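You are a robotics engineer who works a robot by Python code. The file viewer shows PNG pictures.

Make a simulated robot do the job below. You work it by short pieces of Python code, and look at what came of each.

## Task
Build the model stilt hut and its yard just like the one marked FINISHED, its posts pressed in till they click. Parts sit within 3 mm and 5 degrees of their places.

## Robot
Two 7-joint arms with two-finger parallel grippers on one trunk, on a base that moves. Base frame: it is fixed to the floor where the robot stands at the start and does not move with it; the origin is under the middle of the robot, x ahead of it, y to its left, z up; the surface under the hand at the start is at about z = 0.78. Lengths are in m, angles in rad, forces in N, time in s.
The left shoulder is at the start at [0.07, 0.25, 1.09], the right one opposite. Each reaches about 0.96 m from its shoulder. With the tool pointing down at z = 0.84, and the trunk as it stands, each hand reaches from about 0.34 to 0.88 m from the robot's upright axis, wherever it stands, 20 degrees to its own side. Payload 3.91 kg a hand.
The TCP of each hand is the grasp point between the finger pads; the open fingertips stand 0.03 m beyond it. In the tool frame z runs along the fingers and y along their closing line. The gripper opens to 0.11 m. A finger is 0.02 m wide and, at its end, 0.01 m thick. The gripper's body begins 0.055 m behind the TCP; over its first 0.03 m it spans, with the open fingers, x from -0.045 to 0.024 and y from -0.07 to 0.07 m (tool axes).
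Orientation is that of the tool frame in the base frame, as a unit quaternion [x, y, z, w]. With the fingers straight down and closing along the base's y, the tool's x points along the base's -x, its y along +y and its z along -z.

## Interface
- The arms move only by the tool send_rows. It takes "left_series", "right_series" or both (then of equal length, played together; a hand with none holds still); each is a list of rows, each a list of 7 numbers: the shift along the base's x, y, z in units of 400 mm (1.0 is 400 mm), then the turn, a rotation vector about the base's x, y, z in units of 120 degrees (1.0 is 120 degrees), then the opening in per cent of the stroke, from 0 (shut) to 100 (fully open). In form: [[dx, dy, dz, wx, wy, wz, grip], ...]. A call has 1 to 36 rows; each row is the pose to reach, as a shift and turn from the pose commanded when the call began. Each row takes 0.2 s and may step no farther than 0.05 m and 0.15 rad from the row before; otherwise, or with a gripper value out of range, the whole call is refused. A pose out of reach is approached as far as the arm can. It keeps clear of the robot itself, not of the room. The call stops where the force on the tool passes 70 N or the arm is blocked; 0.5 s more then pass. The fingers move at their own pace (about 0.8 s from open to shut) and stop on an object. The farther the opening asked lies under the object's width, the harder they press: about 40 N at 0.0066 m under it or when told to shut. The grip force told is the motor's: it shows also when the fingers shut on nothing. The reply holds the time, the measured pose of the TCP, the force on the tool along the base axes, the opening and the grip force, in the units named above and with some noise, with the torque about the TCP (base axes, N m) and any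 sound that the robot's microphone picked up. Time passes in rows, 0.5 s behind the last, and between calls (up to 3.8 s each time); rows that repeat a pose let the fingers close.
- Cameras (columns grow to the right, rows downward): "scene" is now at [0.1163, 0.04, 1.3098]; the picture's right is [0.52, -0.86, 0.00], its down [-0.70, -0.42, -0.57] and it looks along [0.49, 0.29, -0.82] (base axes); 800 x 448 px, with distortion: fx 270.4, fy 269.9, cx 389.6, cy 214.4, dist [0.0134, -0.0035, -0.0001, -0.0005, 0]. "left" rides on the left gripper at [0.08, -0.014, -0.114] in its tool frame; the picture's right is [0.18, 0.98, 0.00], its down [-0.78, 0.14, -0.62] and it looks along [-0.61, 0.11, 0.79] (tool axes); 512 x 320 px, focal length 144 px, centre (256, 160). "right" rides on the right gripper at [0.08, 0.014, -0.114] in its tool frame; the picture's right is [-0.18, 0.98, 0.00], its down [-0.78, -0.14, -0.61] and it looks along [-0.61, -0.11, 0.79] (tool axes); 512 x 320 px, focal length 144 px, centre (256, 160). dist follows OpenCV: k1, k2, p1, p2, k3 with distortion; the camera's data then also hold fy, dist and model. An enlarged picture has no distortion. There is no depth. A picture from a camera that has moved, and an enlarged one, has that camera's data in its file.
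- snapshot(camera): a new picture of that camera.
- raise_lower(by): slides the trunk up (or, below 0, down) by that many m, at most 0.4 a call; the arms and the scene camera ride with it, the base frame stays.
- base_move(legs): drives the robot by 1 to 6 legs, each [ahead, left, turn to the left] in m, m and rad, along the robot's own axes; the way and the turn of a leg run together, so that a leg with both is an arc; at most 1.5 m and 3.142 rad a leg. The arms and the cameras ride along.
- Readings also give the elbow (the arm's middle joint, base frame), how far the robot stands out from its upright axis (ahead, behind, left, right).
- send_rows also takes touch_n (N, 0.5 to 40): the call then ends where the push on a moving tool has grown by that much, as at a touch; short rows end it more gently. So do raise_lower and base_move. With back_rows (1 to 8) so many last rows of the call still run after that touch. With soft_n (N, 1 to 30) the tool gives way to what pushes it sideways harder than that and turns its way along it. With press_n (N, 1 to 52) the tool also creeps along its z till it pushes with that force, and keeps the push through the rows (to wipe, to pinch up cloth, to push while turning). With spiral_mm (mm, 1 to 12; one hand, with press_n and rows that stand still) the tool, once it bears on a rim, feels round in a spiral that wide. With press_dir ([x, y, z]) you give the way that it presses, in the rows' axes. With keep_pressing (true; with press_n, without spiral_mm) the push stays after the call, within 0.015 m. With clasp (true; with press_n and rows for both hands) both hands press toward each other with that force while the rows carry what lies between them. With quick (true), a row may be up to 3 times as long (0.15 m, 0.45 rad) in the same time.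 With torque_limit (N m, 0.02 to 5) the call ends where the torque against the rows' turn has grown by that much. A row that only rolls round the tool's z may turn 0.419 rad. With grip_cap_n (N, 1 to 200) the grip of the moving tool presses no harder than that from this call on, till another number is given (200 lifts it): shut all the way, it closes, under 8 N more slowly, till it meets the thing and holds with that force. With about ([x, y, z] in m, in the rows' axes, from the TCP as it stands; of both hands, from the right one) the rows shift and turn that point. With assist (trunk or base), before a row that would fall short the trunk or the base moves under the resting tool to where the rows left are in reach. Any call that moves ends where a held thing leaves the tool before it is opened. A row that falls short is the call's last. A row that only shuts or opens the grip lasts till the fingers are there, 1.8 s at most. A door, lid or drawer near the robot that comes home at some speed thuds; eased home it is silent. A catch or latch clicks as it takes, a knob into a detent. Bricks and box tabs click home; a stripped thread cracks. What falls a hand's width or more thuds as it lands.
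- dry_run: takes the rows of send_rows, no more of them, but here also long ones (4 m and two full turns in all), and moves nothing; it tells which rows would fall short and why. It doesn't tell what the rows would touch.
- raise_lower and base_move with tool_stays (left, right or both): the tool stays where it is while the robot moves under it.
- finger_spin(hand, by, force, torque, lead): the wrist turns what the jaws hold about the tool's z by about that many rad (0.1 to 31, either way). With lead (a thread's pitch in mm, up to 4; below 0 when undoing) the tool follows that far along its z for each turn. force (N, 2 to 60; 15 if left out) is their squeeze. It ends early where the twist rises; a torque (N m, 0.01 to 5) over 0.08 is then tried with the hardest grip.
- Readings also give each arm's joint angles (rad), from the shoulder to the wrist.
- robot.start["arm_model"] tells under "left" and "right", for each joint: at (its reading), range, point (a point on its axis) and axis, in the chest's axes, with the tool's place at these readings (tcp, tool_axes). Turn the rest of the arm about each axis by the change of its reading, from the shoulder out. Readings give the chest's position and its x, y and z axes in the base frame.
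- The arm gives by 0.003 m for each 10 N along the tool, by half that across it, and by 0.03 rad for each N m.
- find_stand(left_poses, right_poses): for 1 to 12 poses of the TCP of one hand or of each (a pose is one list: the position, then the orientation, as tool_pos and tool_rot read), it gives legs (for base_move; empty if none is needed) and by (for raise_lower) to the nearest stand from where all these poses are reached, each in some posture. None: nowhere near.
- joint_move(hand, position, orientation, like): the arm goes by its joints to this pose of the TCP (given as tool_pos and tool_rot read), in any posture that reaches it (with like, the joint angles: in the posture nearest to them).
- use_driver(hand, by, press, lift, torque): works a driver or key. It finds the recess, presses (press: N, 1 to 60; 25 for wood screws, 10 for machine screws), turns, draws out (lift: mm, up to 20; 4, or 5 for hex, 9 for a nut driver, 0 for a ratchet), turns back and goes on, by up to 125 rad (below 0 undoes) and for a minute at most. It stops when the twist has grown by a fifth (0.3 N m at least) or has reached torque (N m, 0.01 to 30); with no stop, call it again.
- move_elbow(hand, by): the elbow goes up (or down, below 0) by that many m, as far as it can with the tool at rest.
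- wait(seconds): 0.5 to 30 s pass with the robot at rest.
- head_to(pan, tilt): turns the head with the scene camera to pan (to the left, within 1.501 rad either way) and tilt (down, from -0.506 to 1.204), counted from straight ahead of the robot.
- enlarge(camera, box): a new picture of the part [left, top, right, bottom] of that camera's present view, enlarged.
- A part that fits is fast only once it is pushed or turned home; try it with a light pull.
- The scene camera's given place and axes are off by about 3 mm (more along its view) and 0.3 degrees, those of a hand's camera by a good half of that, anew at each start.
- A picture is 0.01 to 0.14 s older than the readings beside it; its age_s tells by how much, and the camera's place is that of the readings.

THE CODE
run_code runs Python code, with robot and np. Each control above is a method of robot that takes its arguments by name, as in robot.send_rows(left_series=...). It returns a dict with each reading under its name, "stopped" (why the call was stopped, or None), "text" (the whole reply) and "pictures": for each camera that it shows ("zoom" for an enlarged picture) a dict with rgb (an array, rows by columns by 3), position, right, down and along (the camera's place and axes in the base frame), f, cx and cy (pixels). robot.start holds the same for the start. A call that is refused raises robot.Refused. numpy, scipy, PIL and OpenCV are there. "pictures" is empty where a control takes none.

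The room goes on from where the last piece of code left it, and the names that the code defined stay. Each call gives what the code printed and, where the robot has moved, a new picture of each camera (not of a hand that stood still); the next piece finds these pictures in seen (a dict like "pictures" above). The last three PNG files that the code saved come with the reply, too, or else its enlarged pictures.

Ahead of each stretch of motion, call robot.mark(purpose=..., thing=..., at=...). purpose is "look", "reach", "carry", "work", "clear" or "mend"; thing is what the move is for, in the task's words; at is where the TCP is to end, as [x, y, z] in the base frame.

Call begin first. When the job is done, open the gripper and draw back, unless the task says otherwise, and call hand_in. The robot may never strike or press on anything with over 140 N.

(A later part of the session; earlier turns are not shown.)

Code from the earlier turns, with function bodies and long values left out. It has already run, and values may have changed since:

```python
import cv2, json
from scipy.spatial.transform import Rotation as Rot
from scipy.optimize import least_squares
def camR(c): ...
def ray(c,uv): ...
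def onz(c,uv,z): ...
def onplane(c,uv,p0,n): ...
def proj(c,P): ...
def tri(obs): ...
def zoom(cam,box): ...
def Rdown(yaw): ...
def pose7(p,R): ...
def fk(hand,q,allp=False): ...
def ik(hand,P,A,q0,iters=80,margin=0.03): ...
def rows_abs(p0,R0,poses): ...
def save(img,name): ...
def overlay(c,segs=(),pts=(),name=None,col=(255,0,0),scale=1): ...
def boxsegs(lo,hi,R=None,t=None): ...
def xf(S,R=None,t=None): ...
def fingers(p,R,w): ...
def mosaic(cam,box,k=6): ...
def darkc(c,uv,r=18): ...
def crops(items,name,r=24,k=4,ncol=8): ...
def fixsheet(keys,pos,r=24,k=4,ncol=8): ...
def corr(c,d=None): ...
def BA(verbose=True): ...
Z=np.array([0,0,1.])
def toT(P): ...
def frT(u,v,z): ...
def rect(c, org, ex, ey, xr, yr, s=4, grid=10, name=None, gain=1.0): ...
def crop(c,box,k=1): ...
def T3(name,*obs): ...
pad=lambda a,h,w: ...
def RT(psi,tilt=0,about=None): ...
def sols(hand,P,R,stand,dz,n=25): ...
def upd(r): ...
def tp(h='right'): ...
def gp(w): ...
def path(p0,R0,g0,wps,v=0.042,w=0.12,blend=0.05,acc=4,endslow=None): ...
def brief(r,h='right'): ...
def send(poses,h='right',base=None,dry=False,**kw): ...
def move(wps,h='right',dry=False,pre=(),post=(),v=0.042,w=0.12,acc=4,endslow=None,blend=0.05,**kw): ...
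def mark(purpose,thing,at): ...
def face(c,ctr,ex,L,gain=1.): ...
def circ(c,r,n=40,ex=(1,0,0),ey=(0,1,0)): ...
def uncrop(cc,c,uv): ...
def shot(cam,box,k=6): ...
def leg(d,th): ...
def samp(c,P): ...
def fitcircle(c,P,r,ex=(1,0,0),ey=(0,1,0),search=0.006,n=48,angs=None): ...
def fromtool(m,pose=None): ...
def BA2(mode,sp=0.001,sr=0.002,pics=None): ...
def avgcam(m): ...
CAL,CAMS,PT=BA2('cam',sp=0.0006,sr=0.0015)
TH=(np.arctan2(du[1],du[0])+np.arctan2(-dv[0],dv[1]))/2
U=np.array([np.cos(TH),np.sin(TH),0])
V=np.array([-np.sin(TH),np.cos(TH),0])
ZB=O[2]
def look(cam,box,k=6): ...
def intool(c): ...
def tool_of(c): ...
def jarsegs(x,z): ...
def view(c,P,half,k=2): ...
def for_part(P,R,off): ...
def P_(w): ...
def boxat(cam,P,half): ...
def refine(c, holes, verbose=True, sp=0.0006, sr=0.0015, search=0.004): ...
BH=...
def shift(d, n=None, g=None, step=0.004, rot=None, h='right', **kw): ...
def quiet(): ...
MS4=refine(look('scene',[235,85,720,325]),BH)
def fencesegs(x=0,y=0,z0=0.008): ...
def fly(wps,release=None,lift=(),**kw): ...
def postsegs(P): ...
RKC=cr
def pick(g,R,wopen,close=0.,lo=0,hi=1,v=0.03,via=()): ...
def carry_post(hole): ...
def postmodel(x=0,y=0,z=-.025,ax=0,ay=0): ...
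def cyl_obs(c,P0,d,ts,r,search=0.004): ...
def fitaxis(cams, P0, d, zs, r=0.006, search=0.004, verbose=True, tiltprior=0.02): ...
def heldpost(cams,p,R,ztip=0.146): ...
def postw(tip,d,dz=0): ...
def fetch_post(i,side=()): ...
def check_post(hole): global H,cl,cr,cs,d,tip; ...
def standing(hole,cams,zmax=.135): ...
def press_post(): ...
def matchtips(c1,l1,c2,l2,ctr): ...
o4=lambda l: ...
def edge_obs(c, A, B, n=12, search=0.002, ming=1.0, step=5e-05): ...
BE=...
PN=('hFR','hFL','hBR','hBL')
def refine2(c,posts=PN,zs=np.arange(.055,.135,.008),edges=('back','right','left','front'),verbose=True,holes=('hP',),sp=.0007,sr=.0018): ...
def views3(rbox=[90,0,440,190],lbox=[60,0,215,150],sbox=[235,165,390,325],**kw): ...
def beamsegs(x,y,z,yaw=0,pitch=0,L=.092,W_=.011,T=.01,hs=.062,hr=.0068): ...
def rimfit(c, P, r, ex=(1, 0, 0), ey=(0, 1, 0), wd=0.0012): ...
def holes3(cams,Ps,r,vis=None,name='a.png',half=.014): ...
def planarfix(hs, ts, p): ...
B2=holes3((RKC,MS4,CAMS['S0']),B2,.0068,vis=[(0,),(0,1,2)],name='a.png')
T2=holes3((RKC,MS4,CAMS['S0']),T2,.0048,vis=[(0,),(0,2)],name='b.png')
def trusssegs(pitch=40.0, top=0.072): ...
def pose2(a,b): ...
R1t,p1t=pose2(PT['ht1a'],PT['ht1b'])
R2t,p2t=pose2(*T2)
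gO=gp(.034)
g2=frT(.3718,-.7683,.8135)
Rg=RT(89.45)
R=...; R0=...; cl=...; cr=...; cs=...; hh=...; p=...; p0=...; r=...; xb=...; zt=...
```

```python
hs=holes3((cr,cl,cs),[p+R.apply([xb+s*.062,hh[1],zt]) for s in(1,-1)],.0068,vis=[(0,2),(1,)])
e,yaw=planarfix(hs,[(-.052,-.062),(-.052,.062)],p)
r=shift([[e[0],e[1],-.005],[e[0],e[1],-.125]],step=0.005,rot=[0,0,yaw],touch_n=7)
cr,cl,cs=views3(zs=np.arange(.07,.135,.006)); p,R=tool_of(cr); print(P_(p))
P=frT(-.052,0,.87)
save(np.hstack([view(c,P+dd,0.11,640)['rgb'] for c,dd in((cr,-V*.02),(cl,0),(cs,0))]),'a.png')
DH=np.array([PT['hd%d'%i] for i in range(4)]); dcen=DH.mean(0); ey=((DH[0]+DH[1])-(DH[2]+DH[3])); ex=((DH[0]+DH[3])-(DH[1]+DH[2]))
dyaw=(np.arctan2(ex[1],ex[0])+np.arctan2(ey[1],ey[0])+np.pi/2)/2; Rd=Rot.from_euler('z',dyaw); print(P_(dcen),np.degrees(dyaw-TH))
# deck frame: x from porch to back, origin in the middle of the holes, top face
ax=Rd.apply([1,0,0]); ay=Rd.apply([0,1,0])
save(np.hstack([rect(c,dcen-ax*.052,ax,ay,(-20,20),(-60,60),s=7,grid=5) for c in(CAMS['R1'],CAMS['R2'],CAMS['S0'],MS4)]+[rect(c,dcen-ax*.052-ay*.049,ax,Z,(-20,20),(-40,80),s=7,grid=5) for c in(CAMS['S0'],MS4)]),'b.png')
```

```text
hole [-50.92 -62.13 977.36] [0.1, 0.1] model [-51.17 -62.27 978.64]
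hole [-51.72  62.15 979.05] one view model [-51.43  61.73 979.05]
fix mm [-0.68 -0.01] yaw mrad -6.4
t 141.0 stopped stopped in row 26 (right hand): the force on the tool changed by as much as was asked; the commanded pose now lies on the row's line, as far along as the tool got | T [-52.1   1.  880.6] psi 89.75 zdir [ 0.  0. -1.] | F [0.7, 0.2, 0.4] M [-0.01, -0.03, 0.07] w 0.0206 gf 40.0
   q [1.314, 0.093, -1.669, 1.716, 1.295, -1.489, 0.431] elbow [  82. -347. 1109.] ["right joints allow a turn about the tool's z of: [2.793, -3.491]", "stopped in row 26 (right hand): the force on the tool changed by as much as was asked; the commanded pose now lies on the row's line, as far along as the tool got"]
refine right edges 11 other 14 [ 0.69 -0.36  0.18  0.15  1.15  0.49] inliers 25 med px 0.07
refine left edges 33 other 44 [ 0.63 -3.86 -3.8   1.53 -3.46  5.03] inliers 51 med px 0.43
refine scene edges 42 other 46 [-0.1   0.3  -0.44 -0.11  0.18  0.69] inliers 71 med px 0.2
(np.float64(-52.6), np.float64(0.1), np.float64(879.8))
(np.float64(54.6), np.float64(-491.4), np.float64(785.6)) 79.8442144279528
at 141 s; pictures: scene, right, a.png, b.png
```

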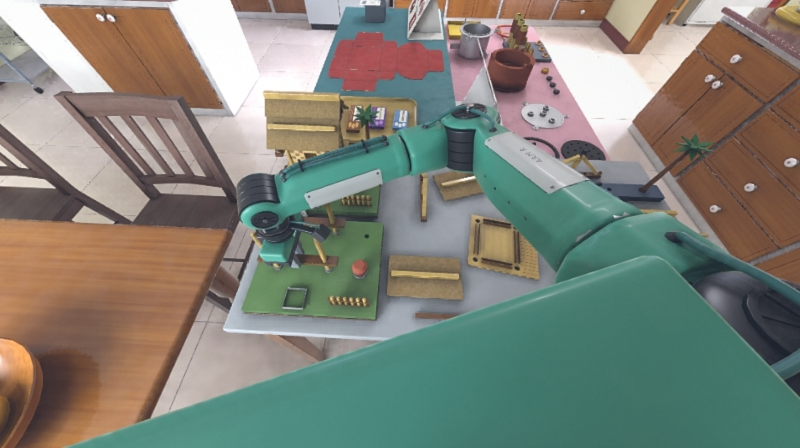

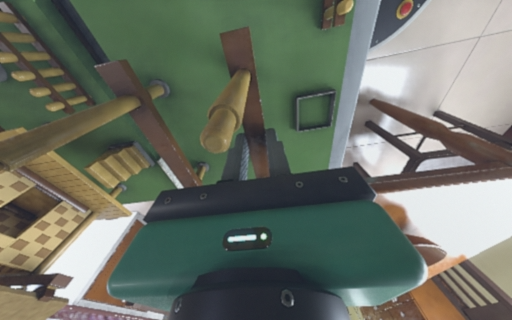

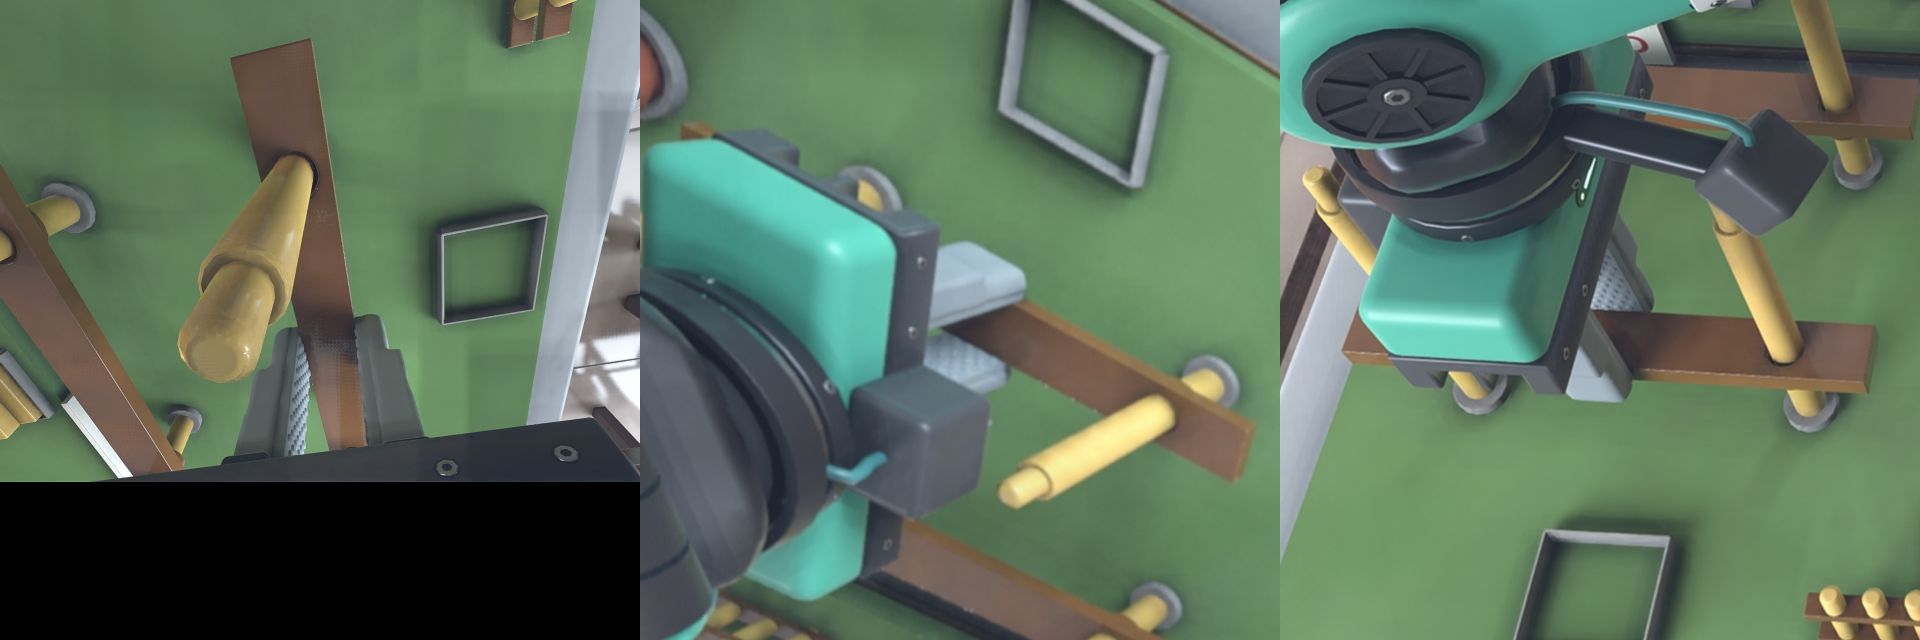

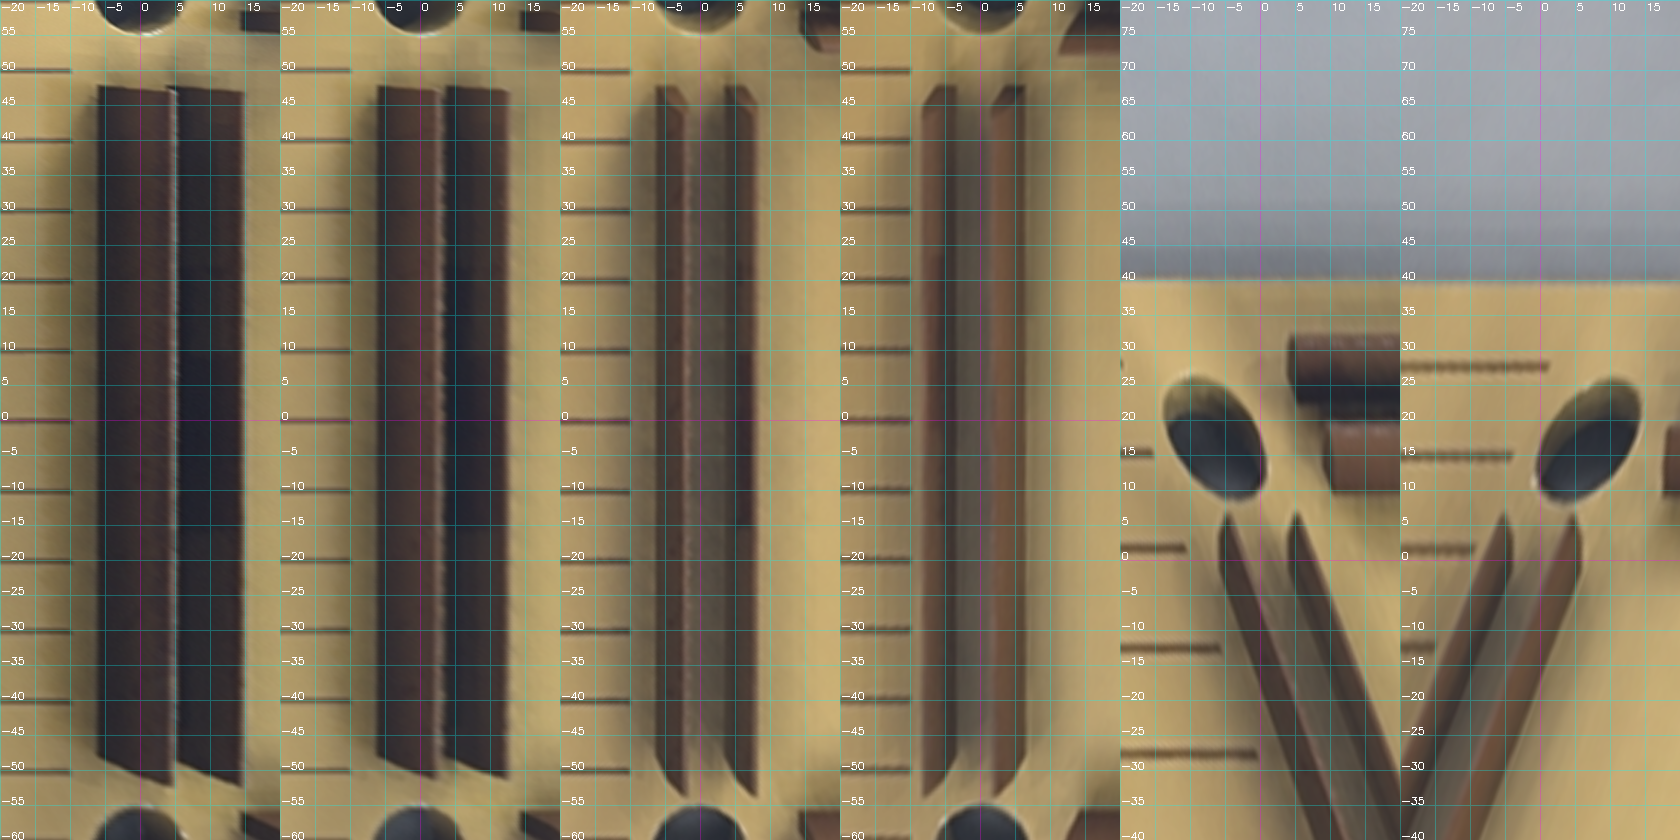

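```python
p0,R0=tp(); gO=gp(.030); gd=dcen-ax*.052+[0,0,.030]; Rg=RT(np.degrees(dyaw-TH)+90)
mark('reach','deck',gd)
r=fly([(p0+[0,0,.16],R0,gO,.04),(frT(.03,-.25,1.03),RT(115),gO,.12),(gd+[0,0,.12],Rg,gO,.08),(gd+[0,0,.016],Rg,gO)],release=.034,endslow=5)
cr=refine(look('right',[60,0,480,195]),{k:(PT[k],.0068) for k in('hd0','hd1','hd2','hd3')}); p,R=tool_of(cr); print(P_(p),P_(gd))
def decksegs():
    S=boxsegs((-.1045,-.08,-.005),(.0695,.08,0))+[circ([a*.052,b*.062,0],.0068) for a in(-1,1) for b in(-1,1)]
    for a in(-1,1):
        for o in(-.005,.005): S+=[np.array([[a*.052+o,-.048,.008],[a*.052+o,.048,.008]]),np.array([[-.038,a*.062+o,.008],[.038,a*.062+o,.008]])]
    return S
overlay(cr,xf(decksegs(),Rd,dcen),name='a.png',scale=.7)
```

```text
24 rows: every row is in reach
t 147.0 stopped None | T [  45.  -543.   830.8] psi 169.59 zdir [-0.0016  0.0023 -1.    ] | F [0.1, 0.0, -0.7] M [0.01, 0.03, 0.02] w 0.0298 gf 0.0
   q [1.021, 1.534, -1.606, 2.183, 1.196, -1.112, -1.871] elbow [-125. -827. 1195.] ["right joints allow a turn about the tool's z of: [4.887, -1.047]"]
refine right ['hd0', 'hd1', 'hd2', 'hd3'] [ 1.53  0.07  0.01 -0.16  1.18 -1.05] res px 0.16
(np.float64(45.4), np.float64(-543.5), np.float64(830.3)) (np.float64(45.4), np.float64(-542.6), np.float64(815.6))
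at 147 s; pictures: scene, right, a.png
```

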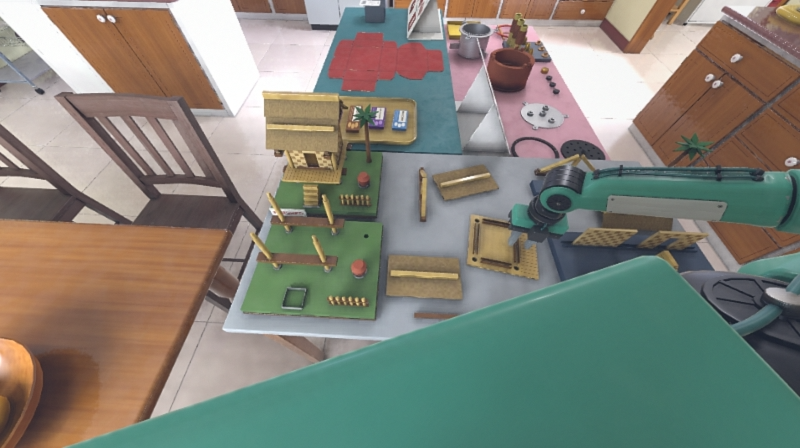

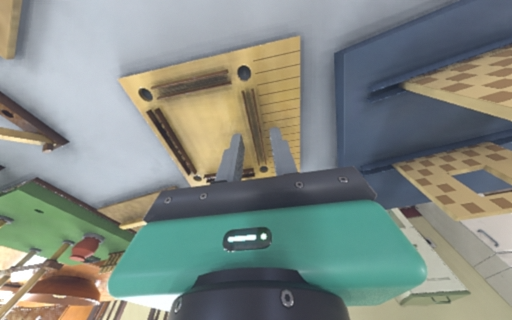

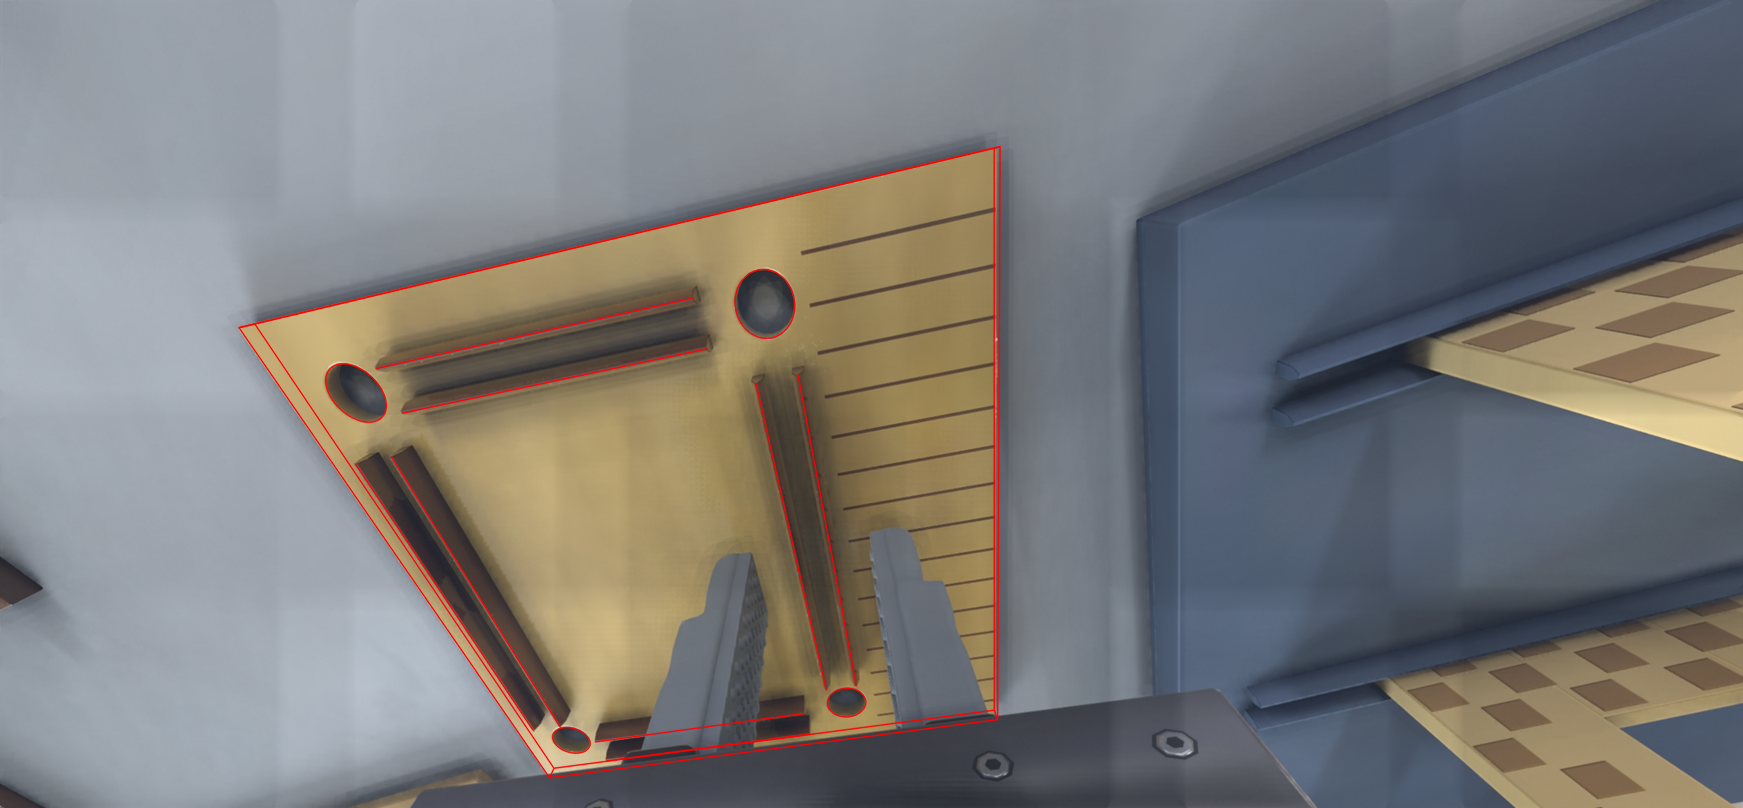

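```python
r=shift([[0,.0009,-.008],[0,.0009,-.018]],step=.004,touch_n=3.5)
p0,R0=tp(); r=send([(p0,R0,0)])
assert .009<r['right_width']<.014
mark('carry','deck',frT(-.052,0,.893))
p0,R0=tp(); r=send([(p0+[0,0,z],R0,0) for z in(.003,.010,.022,.034,.040)])
def fitpart(c,holes,r_,R0,t0,search=.004,prior=(.003,.03)):
    # pose of a part from its holes in one picture
    ob=[]
    for h in holes:
        P=t0+R0.apply(h); A=R0.as_matrix(); f=rimfit(c,P,r_,A[:,0],A[:,1],wd=search)
        if f is not None: ob.append((h,proj(c,f)))
    Hs=np.array([o[0] for o in ob]); UV=np.array([o[1] for o in ob])
    so=least_squares(lambda x:np.r_[(proj(c,t0+x[:3]+(Rot.from_rotvec(x[3:])*R0).apply(Hs))-UV).ravel()/.5,x[:3]/prior[0],x[3:]/prior[1]],np.zeros(6),x_scale=.001,loss='soft_l1')
    print('part shift',(so.x*1e3).round(2),'res',np.abs(so.fun[:-6]*.5).max().round(2),len(ob)); return Rot.from_rotvec(so.x[3:])*R0,t0+so.x[:3]
DHL=[np.array([a*.052,b*.062,0]) for a in(-1,1) for b in(-1,1)]
Rdt0=RT(90).inv()*Rot.from_euler('z',TH); tdt0=np.array([0,-.052,.0295])
ct=intool(look('right',[60,20,330,195])); Rdt,tdt=fitpart(ct,DHL,.0068,Rdt0,tdt0)
overlay(ct,xf(decksegs(),Rdt,tdt),name='a.png')
```

```text
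t 148.9 stopped stopped in row 6 (right hand): the force on the tool changed by as much as was asked; the commanded pose now lies on the row's line, as far along as the tool got | T [  44.9 -540.7  815. ] psi 169.59 zdir [-0.0016  0.0023 -1.    ] | F [0.6, -0.2, 0.2] M [-0.04, 0.03, -0.01] w 0.0298 gf 0.0
   q [0.998, 1.511, -1.616, 2.162, 1.171, -1.087, -1.859] elbow [-120. -824. 1184.] ["right joints allow a turn about the tool's z of: [4.887, -1.047]", "stopped in row 6 (right hand): the force on the tool changed by as much as was asked; the commanded pose now lies on the row's line, as far along as the tool got"]
t 149.5 stopped None | T [  45.6 -542.1  815.4] psi 169.59 zdir [-0.0016  0.0023 -1.    ] | F [-0.3, -0.2, -0.3] M [-0.08, -0.09, -0.02] w 0.0119 gf 40.2
   q [0.998, 1.513, -1.616, 2.162, 1.173, -1.086, -1.862] elbow [-121. -827. 1185.] ["right joints allow a turn about the tool's z of: [4.887, -1.047]"]
t 151.0 stopped None | T [  45.6 -541.7  856.5] psi 169.59 zdir [-0.002   0.0004 -1.    ] | F [1.6, -0.2, -1.6] M [-0.06, -0.03, 0.02] w 0.0119 gf 40.2
   q [1.04, 1.564, -1.557, 2.218, 1.241, -1.166, -1.887] elbow [-134. -831. 1200.] ["right joints allow a turn about the tool's z of: [4.887, -1.047]"]
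part shift [-0.48 -0.32  1.55  0.74  4.58 -3.96] res 0.57 4
at 151 s; pictures: scene, right, a.png
```

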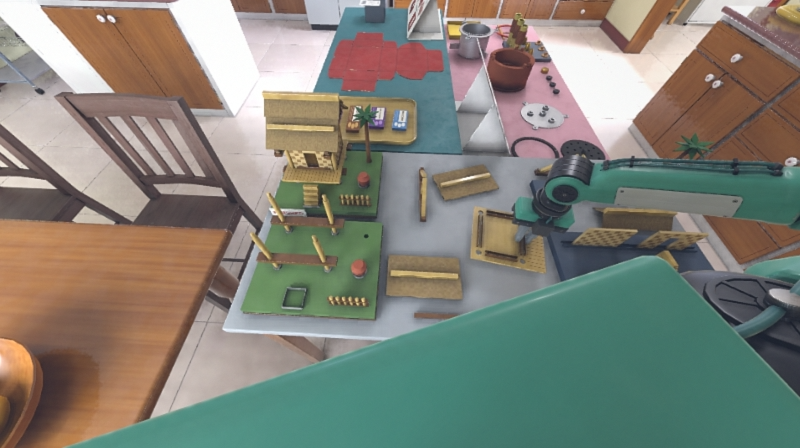

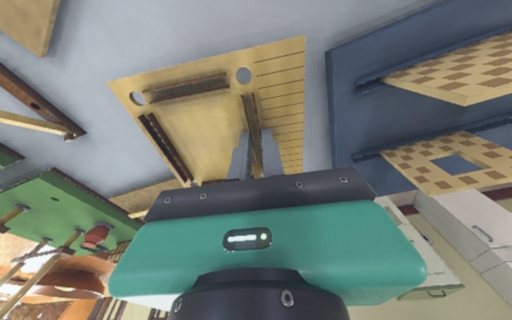

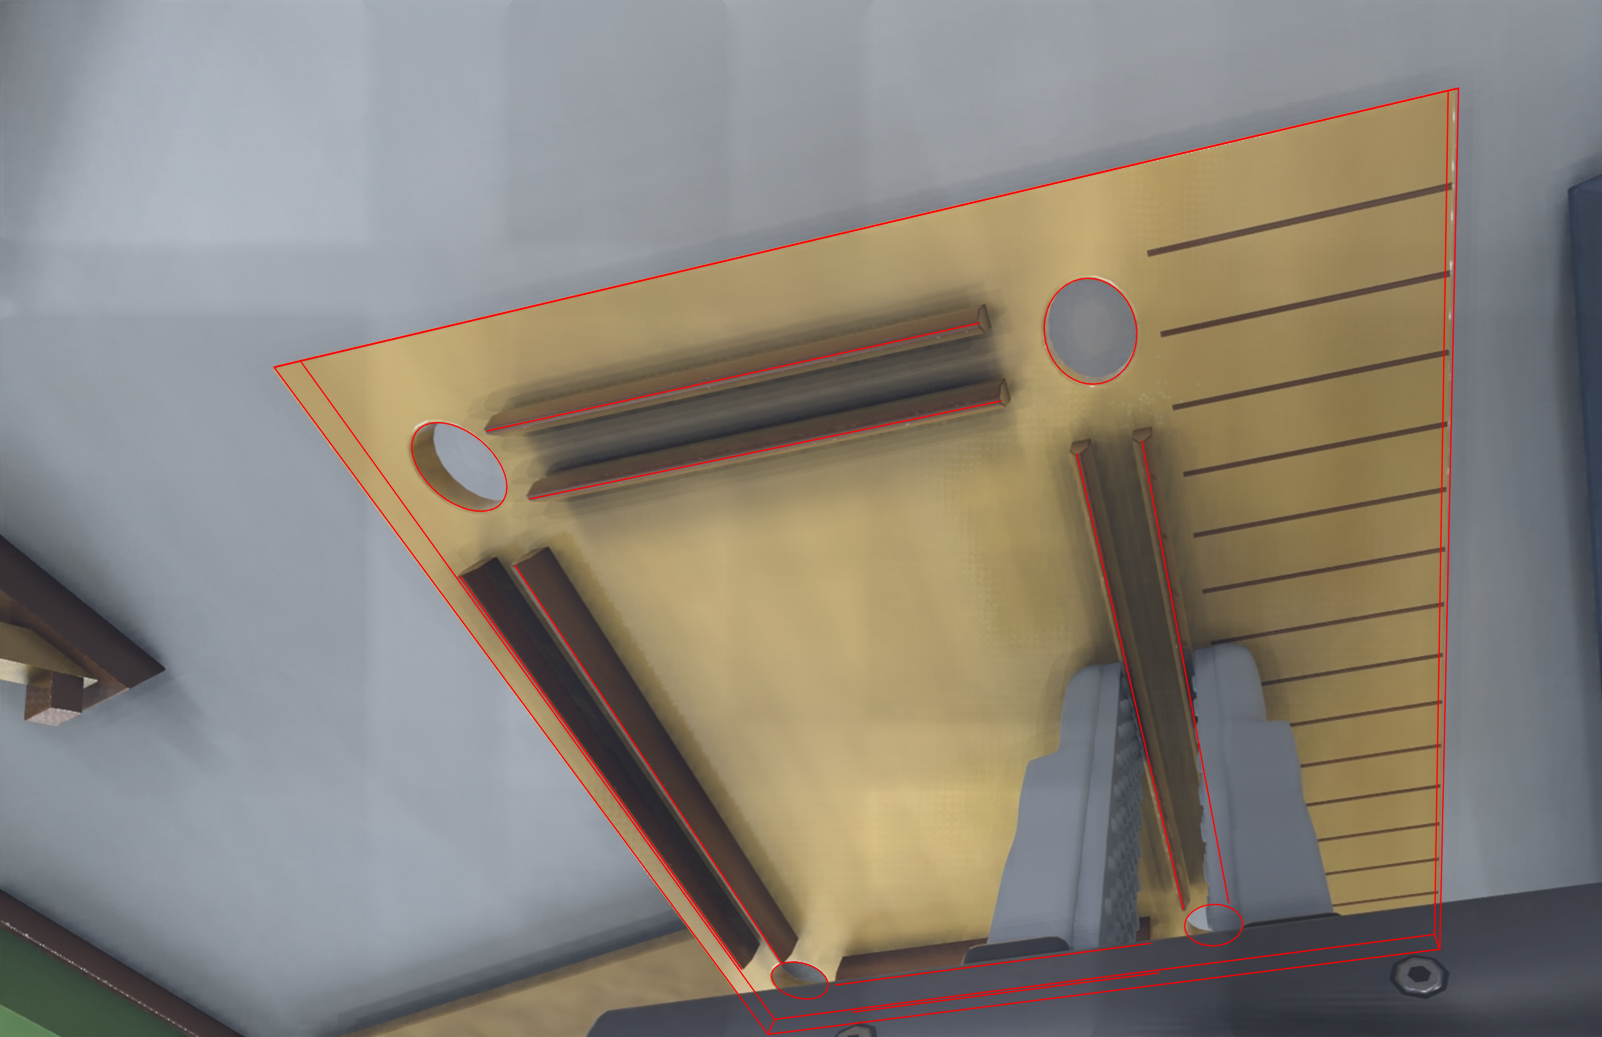

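```python
def tool_for(Rw,tw,Rpt,tpt):
    R=Rw*Rpt.inv(); return tw-R.apply(tpt),R
RH=Rot.from_euler('z',TH)
hov,Rh=tool_for(RH,frT(0,0,.973),Rdt,tdt); p0,R0=tp()
r=fly([(p0+[0,0,.17],R0,0,.1),(frT(.04,-.27,1.05),RT(115),0,.12),(hov+[0,0,.04],Rh,0,.035),(hov,Rh,0)],v=.035,w=.1,acc=4,endslow=5)
cr,cl,cs=views3(rbox=[60,0,440,195],zs=np.arange(.07,.135,.006)); p,R=tool_of(cr); print(P_(p))
hs=holes3((cr,cl,cs),[p+R.apply(tdt+Rdt.apply(h)) for h in DHL],.0068)
sg=xf(xf(decksegs(),Rdt,tdt),R,p)+[circ(BH[k][0]+[0,0,.155],.0025) for k in PN]
save(np.hstack([overlay(view(c,frT(-.01,0,.97),0.13,640),sg) for c in(cr,cl,cs)]),'b.png')
```

```text
26 rows: every row is in reach
t 157.0 stopped None | T [ -51.2   -0.2 1003.6] psi 89.91 zdir [ 0.0008  0.0084 -1.    ] | F [0.4, -1.1, -0.9] M [-0.01, 0.05, 0.0] w 0.0119 gf 39.7
   q [1.452, 0.099, -1.499, 1.789, 1.459, -1.646, 0.459] elbow [  91. -346. 1167.] ["right joints allow a turn about the tool's z of: [2.618, -3.316]"]
refine right edges 20 other 46 [ 1.13 -0.68 -0.02 -1.26  2.13  2.96] inliers 39 med px 0.66
refine left edges 32 other 44 [-0.51 -0.95  2.3   4.99 -1.25 -4.13] inliers 49 med px 0.63
refine scene edges 44 other 46 [-0.05  0.08 -0.18 -0.1   0.17  1.9 ] inliers 63 med px 0.49
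(np.float64(-51.7), np.float64(-1.3), np.float64(1003.4))
hole [-51.94 -62.99 973.06] [0.7, 0.6, 0.3] model [-51.02 -62.81 972.07]
hole [-52.31  61.02 973.4 ] [0.4, 0.3, 0.5] model [-51.88  61.18 972.5 ]
hole [ 50.81 -62.56 973.87] [0.5, 0.8, 0.3] model [ 52.98 -62.09 972.07]
hole [ 50.92  61.3  973.85] [0.8, 0.6, 1.0] model [ 52.12  61.9  972.5 ]
at 157 s; pictures: scene, right, a.png, b.png
```

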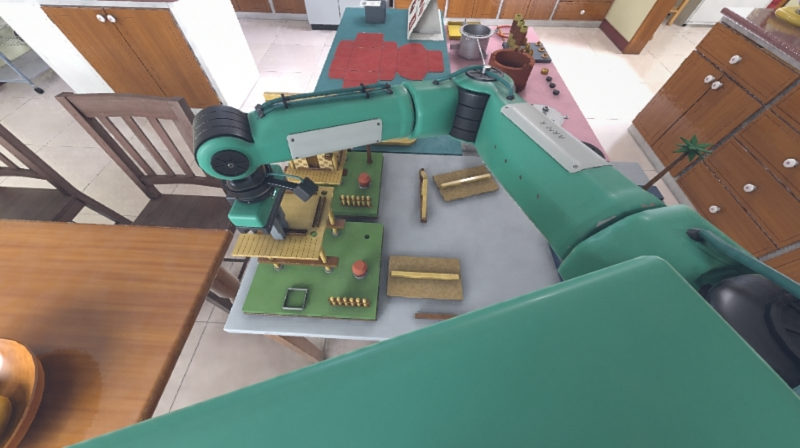

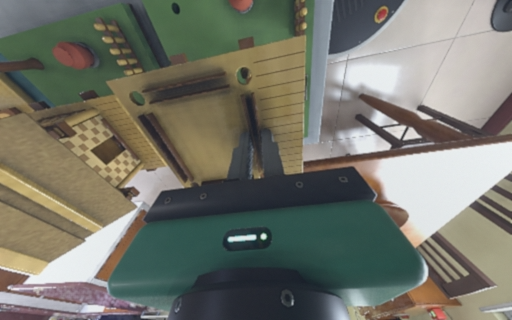

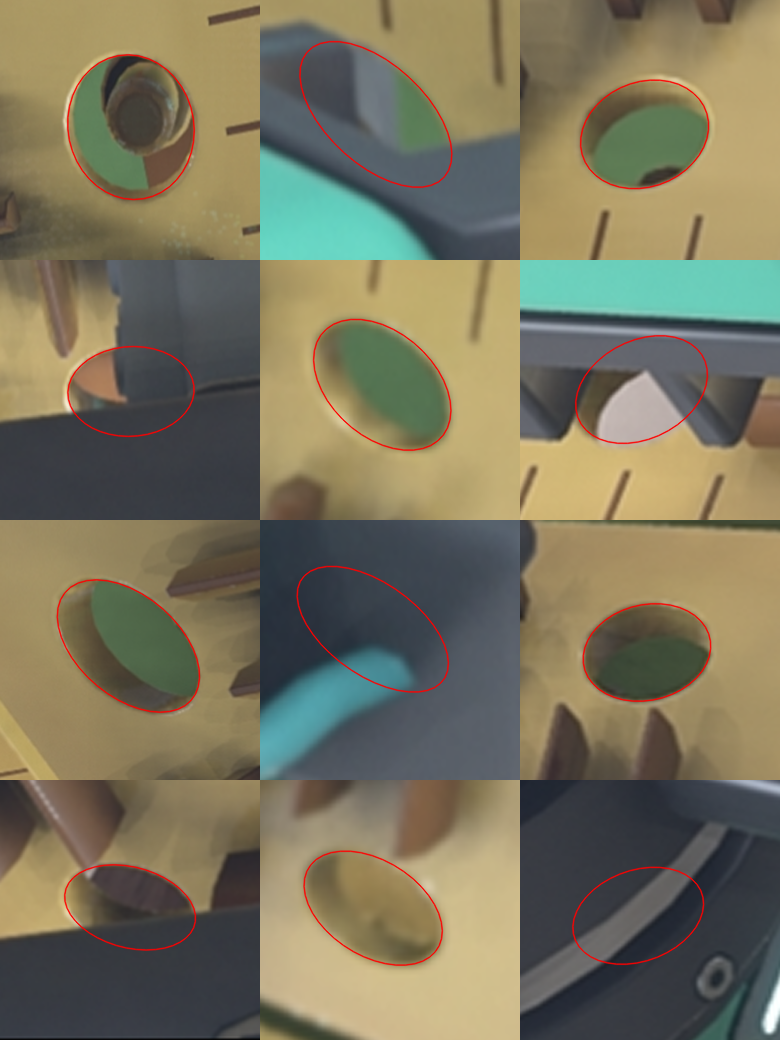

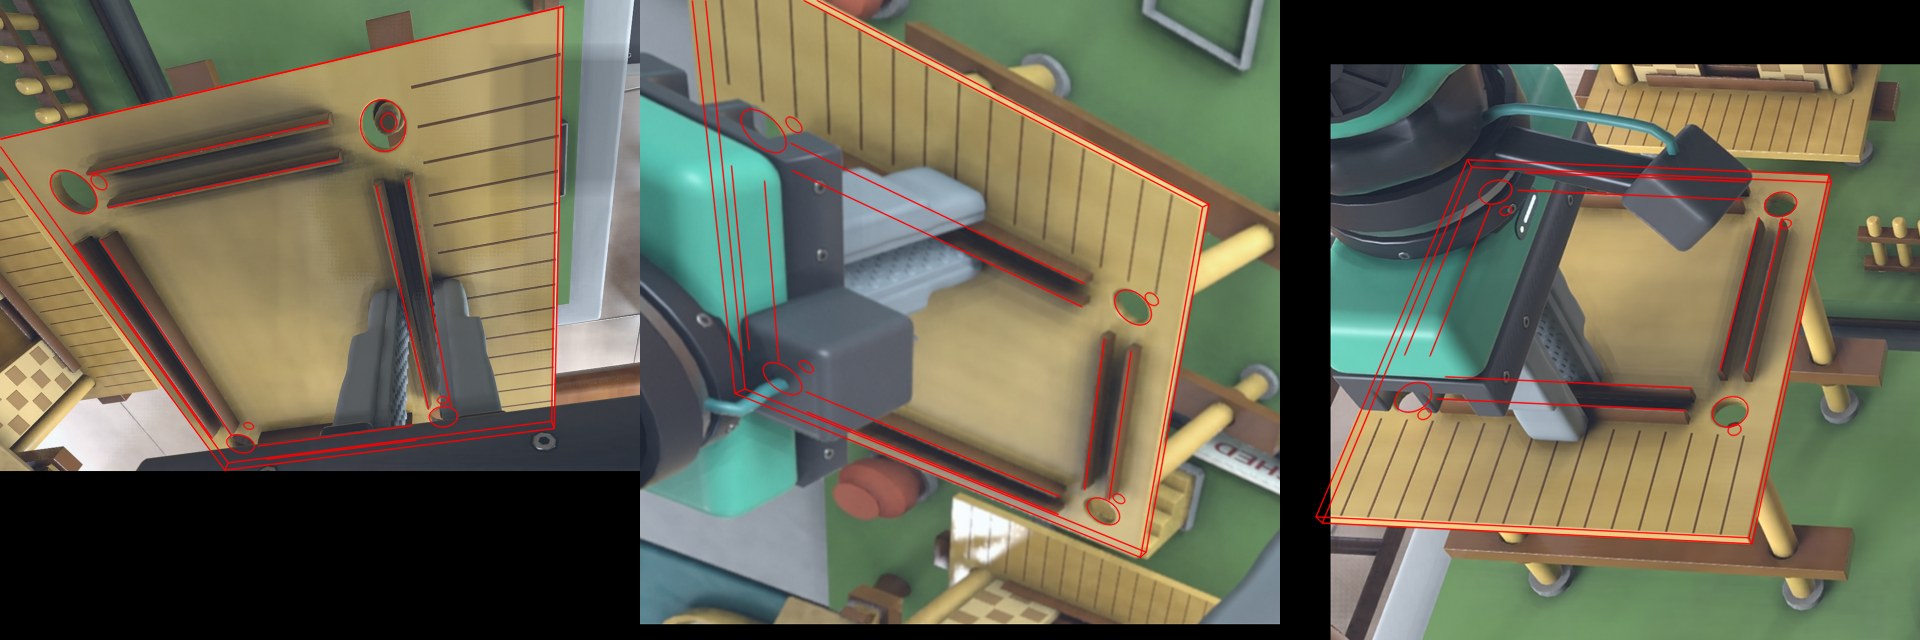

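```python
def mkcam(c0,d):
    o=dict(c0); o['position']=c0['position']+d[:3]; o['right'],o['down'],o['along']=camR(c0)@Rot.from_rotvec(d[3:]).as_matrix().T; return o
def gray(a): return cv2.cvtColor(a,cv2.COLOR_RGB2GRAY).astype(np.float32)
def mkref(c):
    g=gray(c['rgb']); pts=cv2.goodFeaturesToTrack(cv2.GaussianBlur(g,(0,0),1.5),900,0.01,14,blockSize=7)[:,0]; out=[]
    for x,y in pts.astype(int):
        if not(16<x<g.shape[1]-17 and 16<y<g.shape[0]-17): continue
        P=onz(c,(x+.5,y+.5),ZB+.003); q=toT(P)
        if -.22<q[0]<.21 and -.42<q[1]<.14: out.append((P,c['rgb'][y-14:y+15,x-14:x+15].astype(np.float32)))
    return out
REF={'scene':mkref(MS4),'left':mkref(CAMS['L3'])}; print({k:len(v) for k,v in REF.items()})
def track(c,verbose=True,s=9):
    ob=[]; im=c['rgb'].astype(np.float32)
    for P,t in REF[c['cam']]:
        x,y=proj(c,P).astype(int)
        if not(16+s<x<im.shape[1]-17-s and 16+s<y<im.shape[0]-17-s): continue
        m=cv2.matchTemplate(im[y-14-s:y+15+s,x-14-s:x+15+s],t,cv2.TM_CCOEFF_NORMED); iy,ix=np.unravel_index(m.argmax(),m.shape)
        if m.max()<.94 or min(ix,iy)==0 or max(ix,iy)==2*s: continue
        pk=lambda a,b,c_:0.5*(a-c_)/(a-2*b+c_)
        ob.append((P,np.array([x+.5+ix-s+pk(*m[iy,ix-1:ix+2]),y+.5+iy-s+pk(*m[iy-1:iy+2,ix])])))
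    Ps,UV=[np.array(a) for a in zip(*ob)]
    so=least_squares(lambda d:np.r_[(proj(mkcam(c,d),Ps)-UV).ravel()/.4,d[:3]/.0007,d[3:]/.0018],np.zeros(6),x_scale=.001,loss='cauchy',f_scale=1.5)
    if verbose: print('track',c['cam'],len(ob),(so.x*1e3).round(2),'med px',np.median(np.abs(so.fun[:-6]*.4)).round(2))
    return mkcam(c,so.x)
def raw_again(c):
    s_=robot.snapshot(camera=c['cam'])['pictures'][c['cam']]; o=dict(c); o.update({k:s_[k] for k in('position','right','down','along')}); return corr(avgcam(o))
def isgreen(v): return v[1]>v[0]*1.12 and v[1]>v[2]*1.12
def refine3(c0,circles=None,verbose=True,posts=(),zs=None,sp=.0007,sr=.0018):
    circles=circles or [BH['hP']]; x=np.zeros(6); ctr=frT(-.035,-.035,ZB)
    for sr_ in(0.002,0.0009):
        c=mkcam(c0,x); L=[]
        for k,(A,B) in BE.items():
            inw=(U if k=='front' else -U if k=='back' else V if k=='right' else -V)
            for P,nn,s,px in edge_obs(c,A,B,24,sr_):
                col,ok=samp(c,np.array([[P+inw*.002,P+inw*.005,P-inw*.003]]))
                if not(isgreen(col[0,0]) and isgreen(col[0,1])) or col[0,2,0]>col[0,2,2]*1.25: continue
                a=proj(c,P+nn*s); n2=proj(c,P+nn*(s+1e-4))-a; L.append((P,a,n2/np.linalg.norm(n2),.8))
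        ne=len(L)
        for k in posts:
            B=BH[k][0]
            for Q,nn,px,w in cyl_obs(c,B,Z,zs,.006,sr_):
                a=proj(c,Q); n2=proj(c,Q+nn*1e-4)-a; L.append((np.r_[B[:2],Q[2]],a,n2/np.linalg.norm(n2),.5))
        for P,r_ in circles:
            if (P-c['position'])@c['along']>.03:
                f=fitcircle(c,P,r_,search=.003)
                if f is not None and abs(f[1]/r_-1)<.08 and f[2]<.00012:
                    a=proj(c,f[0]); L+=[(P,a,np.array([1.,0]),.2),(P,a,np.array([0,1.]),.2)]
        if len(L)<2: print('no landmarks'); return c0
        Ps,As,Ns,Sg=[np.array(a) for a in zip(*L)]
        so=least_squares(lambda d:np.r_[((proj(mkcam(c0,d),Ps)-As)*Ns).sum(1)/Sg,d[:3]/sp,d[3:]/sr],x,x_scale=.001,loss='cauchy',f_scale=1.5); x=so.x
    if verbose: print('refine3 edges',ne,'other',len(L)-ne,(x*1e3).round(2),'med px',np.median(np.abs(so.fun[:-6]*Sg)).round(2))
    return mkcam(c0,x)
cr=refine3(raw_again(cr)); cl=track(raw_again(cl)); cs=track(raw_again(cs)); p,R=tool_of(cr); print(P_(p))
def fitpart_multi(cams,holes,r_,R0,t0,vis,search=.002,prior=(.002,.01)):
    ob=[]; A=R0.as_matrix()
    for h,vv in zip(holes,vis):
        for j in vv:
            f=rimfit(cams[j],t0+R0.apply(h),r_,A[:,0],A[:,1],wd=search)
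            if f is not None: ob.append((j,h,proj(cams[j],f)))
    so=least_squares(lambda x:np.r_[np.concatenate([proj(cams[j],t0+x[:3]+(Rot.from_rotvec(x[3:])*R0).apply(h))-uv for j,h,uv in ob])/.6,x[:3]/prior[0],x[3:]/prior[1]],np.zeros(6),x_scale=.001,loss='soft_l1')
    print('part shift',(so.x*1e3).round(2),'res',(so.fun[:-6]*.6).round(1)); return Rot.from_rotvec(so.x[3:])*R0,t0+so.x[:3]
Rw,tw=fitpart_multi((cr,cl,cs),DHL,.0068,R*Rdt,p+R.apply(tdt),[(0,2),(1,),(0,2),(1,)])
hs=[tw+Rw.apply(h) for h in DHL]; print([P_(h) for h in hs]); print([P_(p+R.apply(tdt+Rdt.apply(h))) for h in DHL])
e,yaw=planarfix(hs,[h[:2] for h in DHL],p); quiet()
```

```text
{'scene': 136, 'left': 117}
refine3 edges 25 other 2 [ 0.05 -0.52  0.54 -0.72 -0.2   1.03] med px 0.04
track left 25 [ 0.02 -1.01  0.14  1.77 -1.31 -0.23] med px 0.11
track scene 46 [-0.69 -0.06 -0.58  0.6  -0.81  0.78] med px 0.18
(np.float64(-52.3), np.float64(-1.0), np.float64(1004.0))
part shift [-0.19 -0.23  0.42  2.34  2.31 -0.3 ] res [ 0.2 -1.  -0.3 -0.3  0.3  0.7  0.1 -0.2 -0.6 -0.5  0.6  0.7]
[(np.float64(-51.9), np.float64(-62.6), np.float64(973.0)), (np.float64(-52.5), np.float64(61.4), np.float64(973.8)), (np.float64(52.1), np.float64(-62.2), np.float64(973.1)), (np.float64(51.5), np.float64(61.8), np.float64(973.9))]
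[(np.float64(-51.7), np.float64(-62.5), np.float64(972.7)), (np.float64(-52.3), np.float64(61.5), np.float64(973.1)), (np.float64(52.3), np.float64(-62.0), np.float64(972.9)), (np.float64(51.7), np.float64(62.0), np.float64(973.4))]
fix mm [0.2  0.65] yaw mrad -4.7
at 157 s; pictures: a.png
```

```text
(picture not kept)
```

```python
r=shift([[e[0],e[1]+.0002,-.005],[e[0],e[1]+.0002,-.115]],step=0.005,rot=Z*yaw-U*.006,touch_n=4)
def views3(rbox=[60,0,440,195],lbox=[60,0,215,150],sbox=[235,165,400,325],**kw):
    return refine3(look('right',rbox),**kw),track(look('left',lbox)),track(look('scene',sbox))
cr,cl,cs=views3(); p,R=tool_of(cr); print(P_(p))
sg=xf(decksegs(),RH,frT(0,0,.862))
save(np.hstack([overlay(view(c,frT(-.01,0,.87),0.13,640),sg) for c in(cr,cl,cs)]),'b.png')
```

```text
t 162.5 stopped stopped in row 24 (right hand): the force on the tool changed by as much as was asked; the commanded pose now lies on the row's line, as far along as the tool got | T [-52.2   1.  894.2] psi 89.5 zdir [ 0.0015  0.0013 -1.    ] | F [0.0, 0.5, 1.2] M [0.05, 0.03, 0.01] w 0.0119 gf 40.1
   q [1.314, 0.096, -1.639, 1.726, 1.3, -1.518, 0.433] elbow [  80. -347. 1108.] ["right joints allow a turn about the tool's z of: [2.793, -3.316]", "stopped in row 24 (right hand): the force on the tool changed by as much as was asked; the commanded pose now lies on the row's line, as far along as the tool got"]
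refine3 edges 25 other 0 [ 0.02 -0.69 -0.39 -0.77 -0.44  1.69] med px 0.06
track left 28 [ 0.62 -1.09  0.25  1.8  -0.44 -0.17] med px 0.18
track scene 57 [-1.24  0.02 -1.01  0.3  -1.64  0.55] med px 0.32
(np.float64(-52.9), np.float64(0.5), np.float64(892.8))
at 163 s; pictures: scene, right, b.png
```

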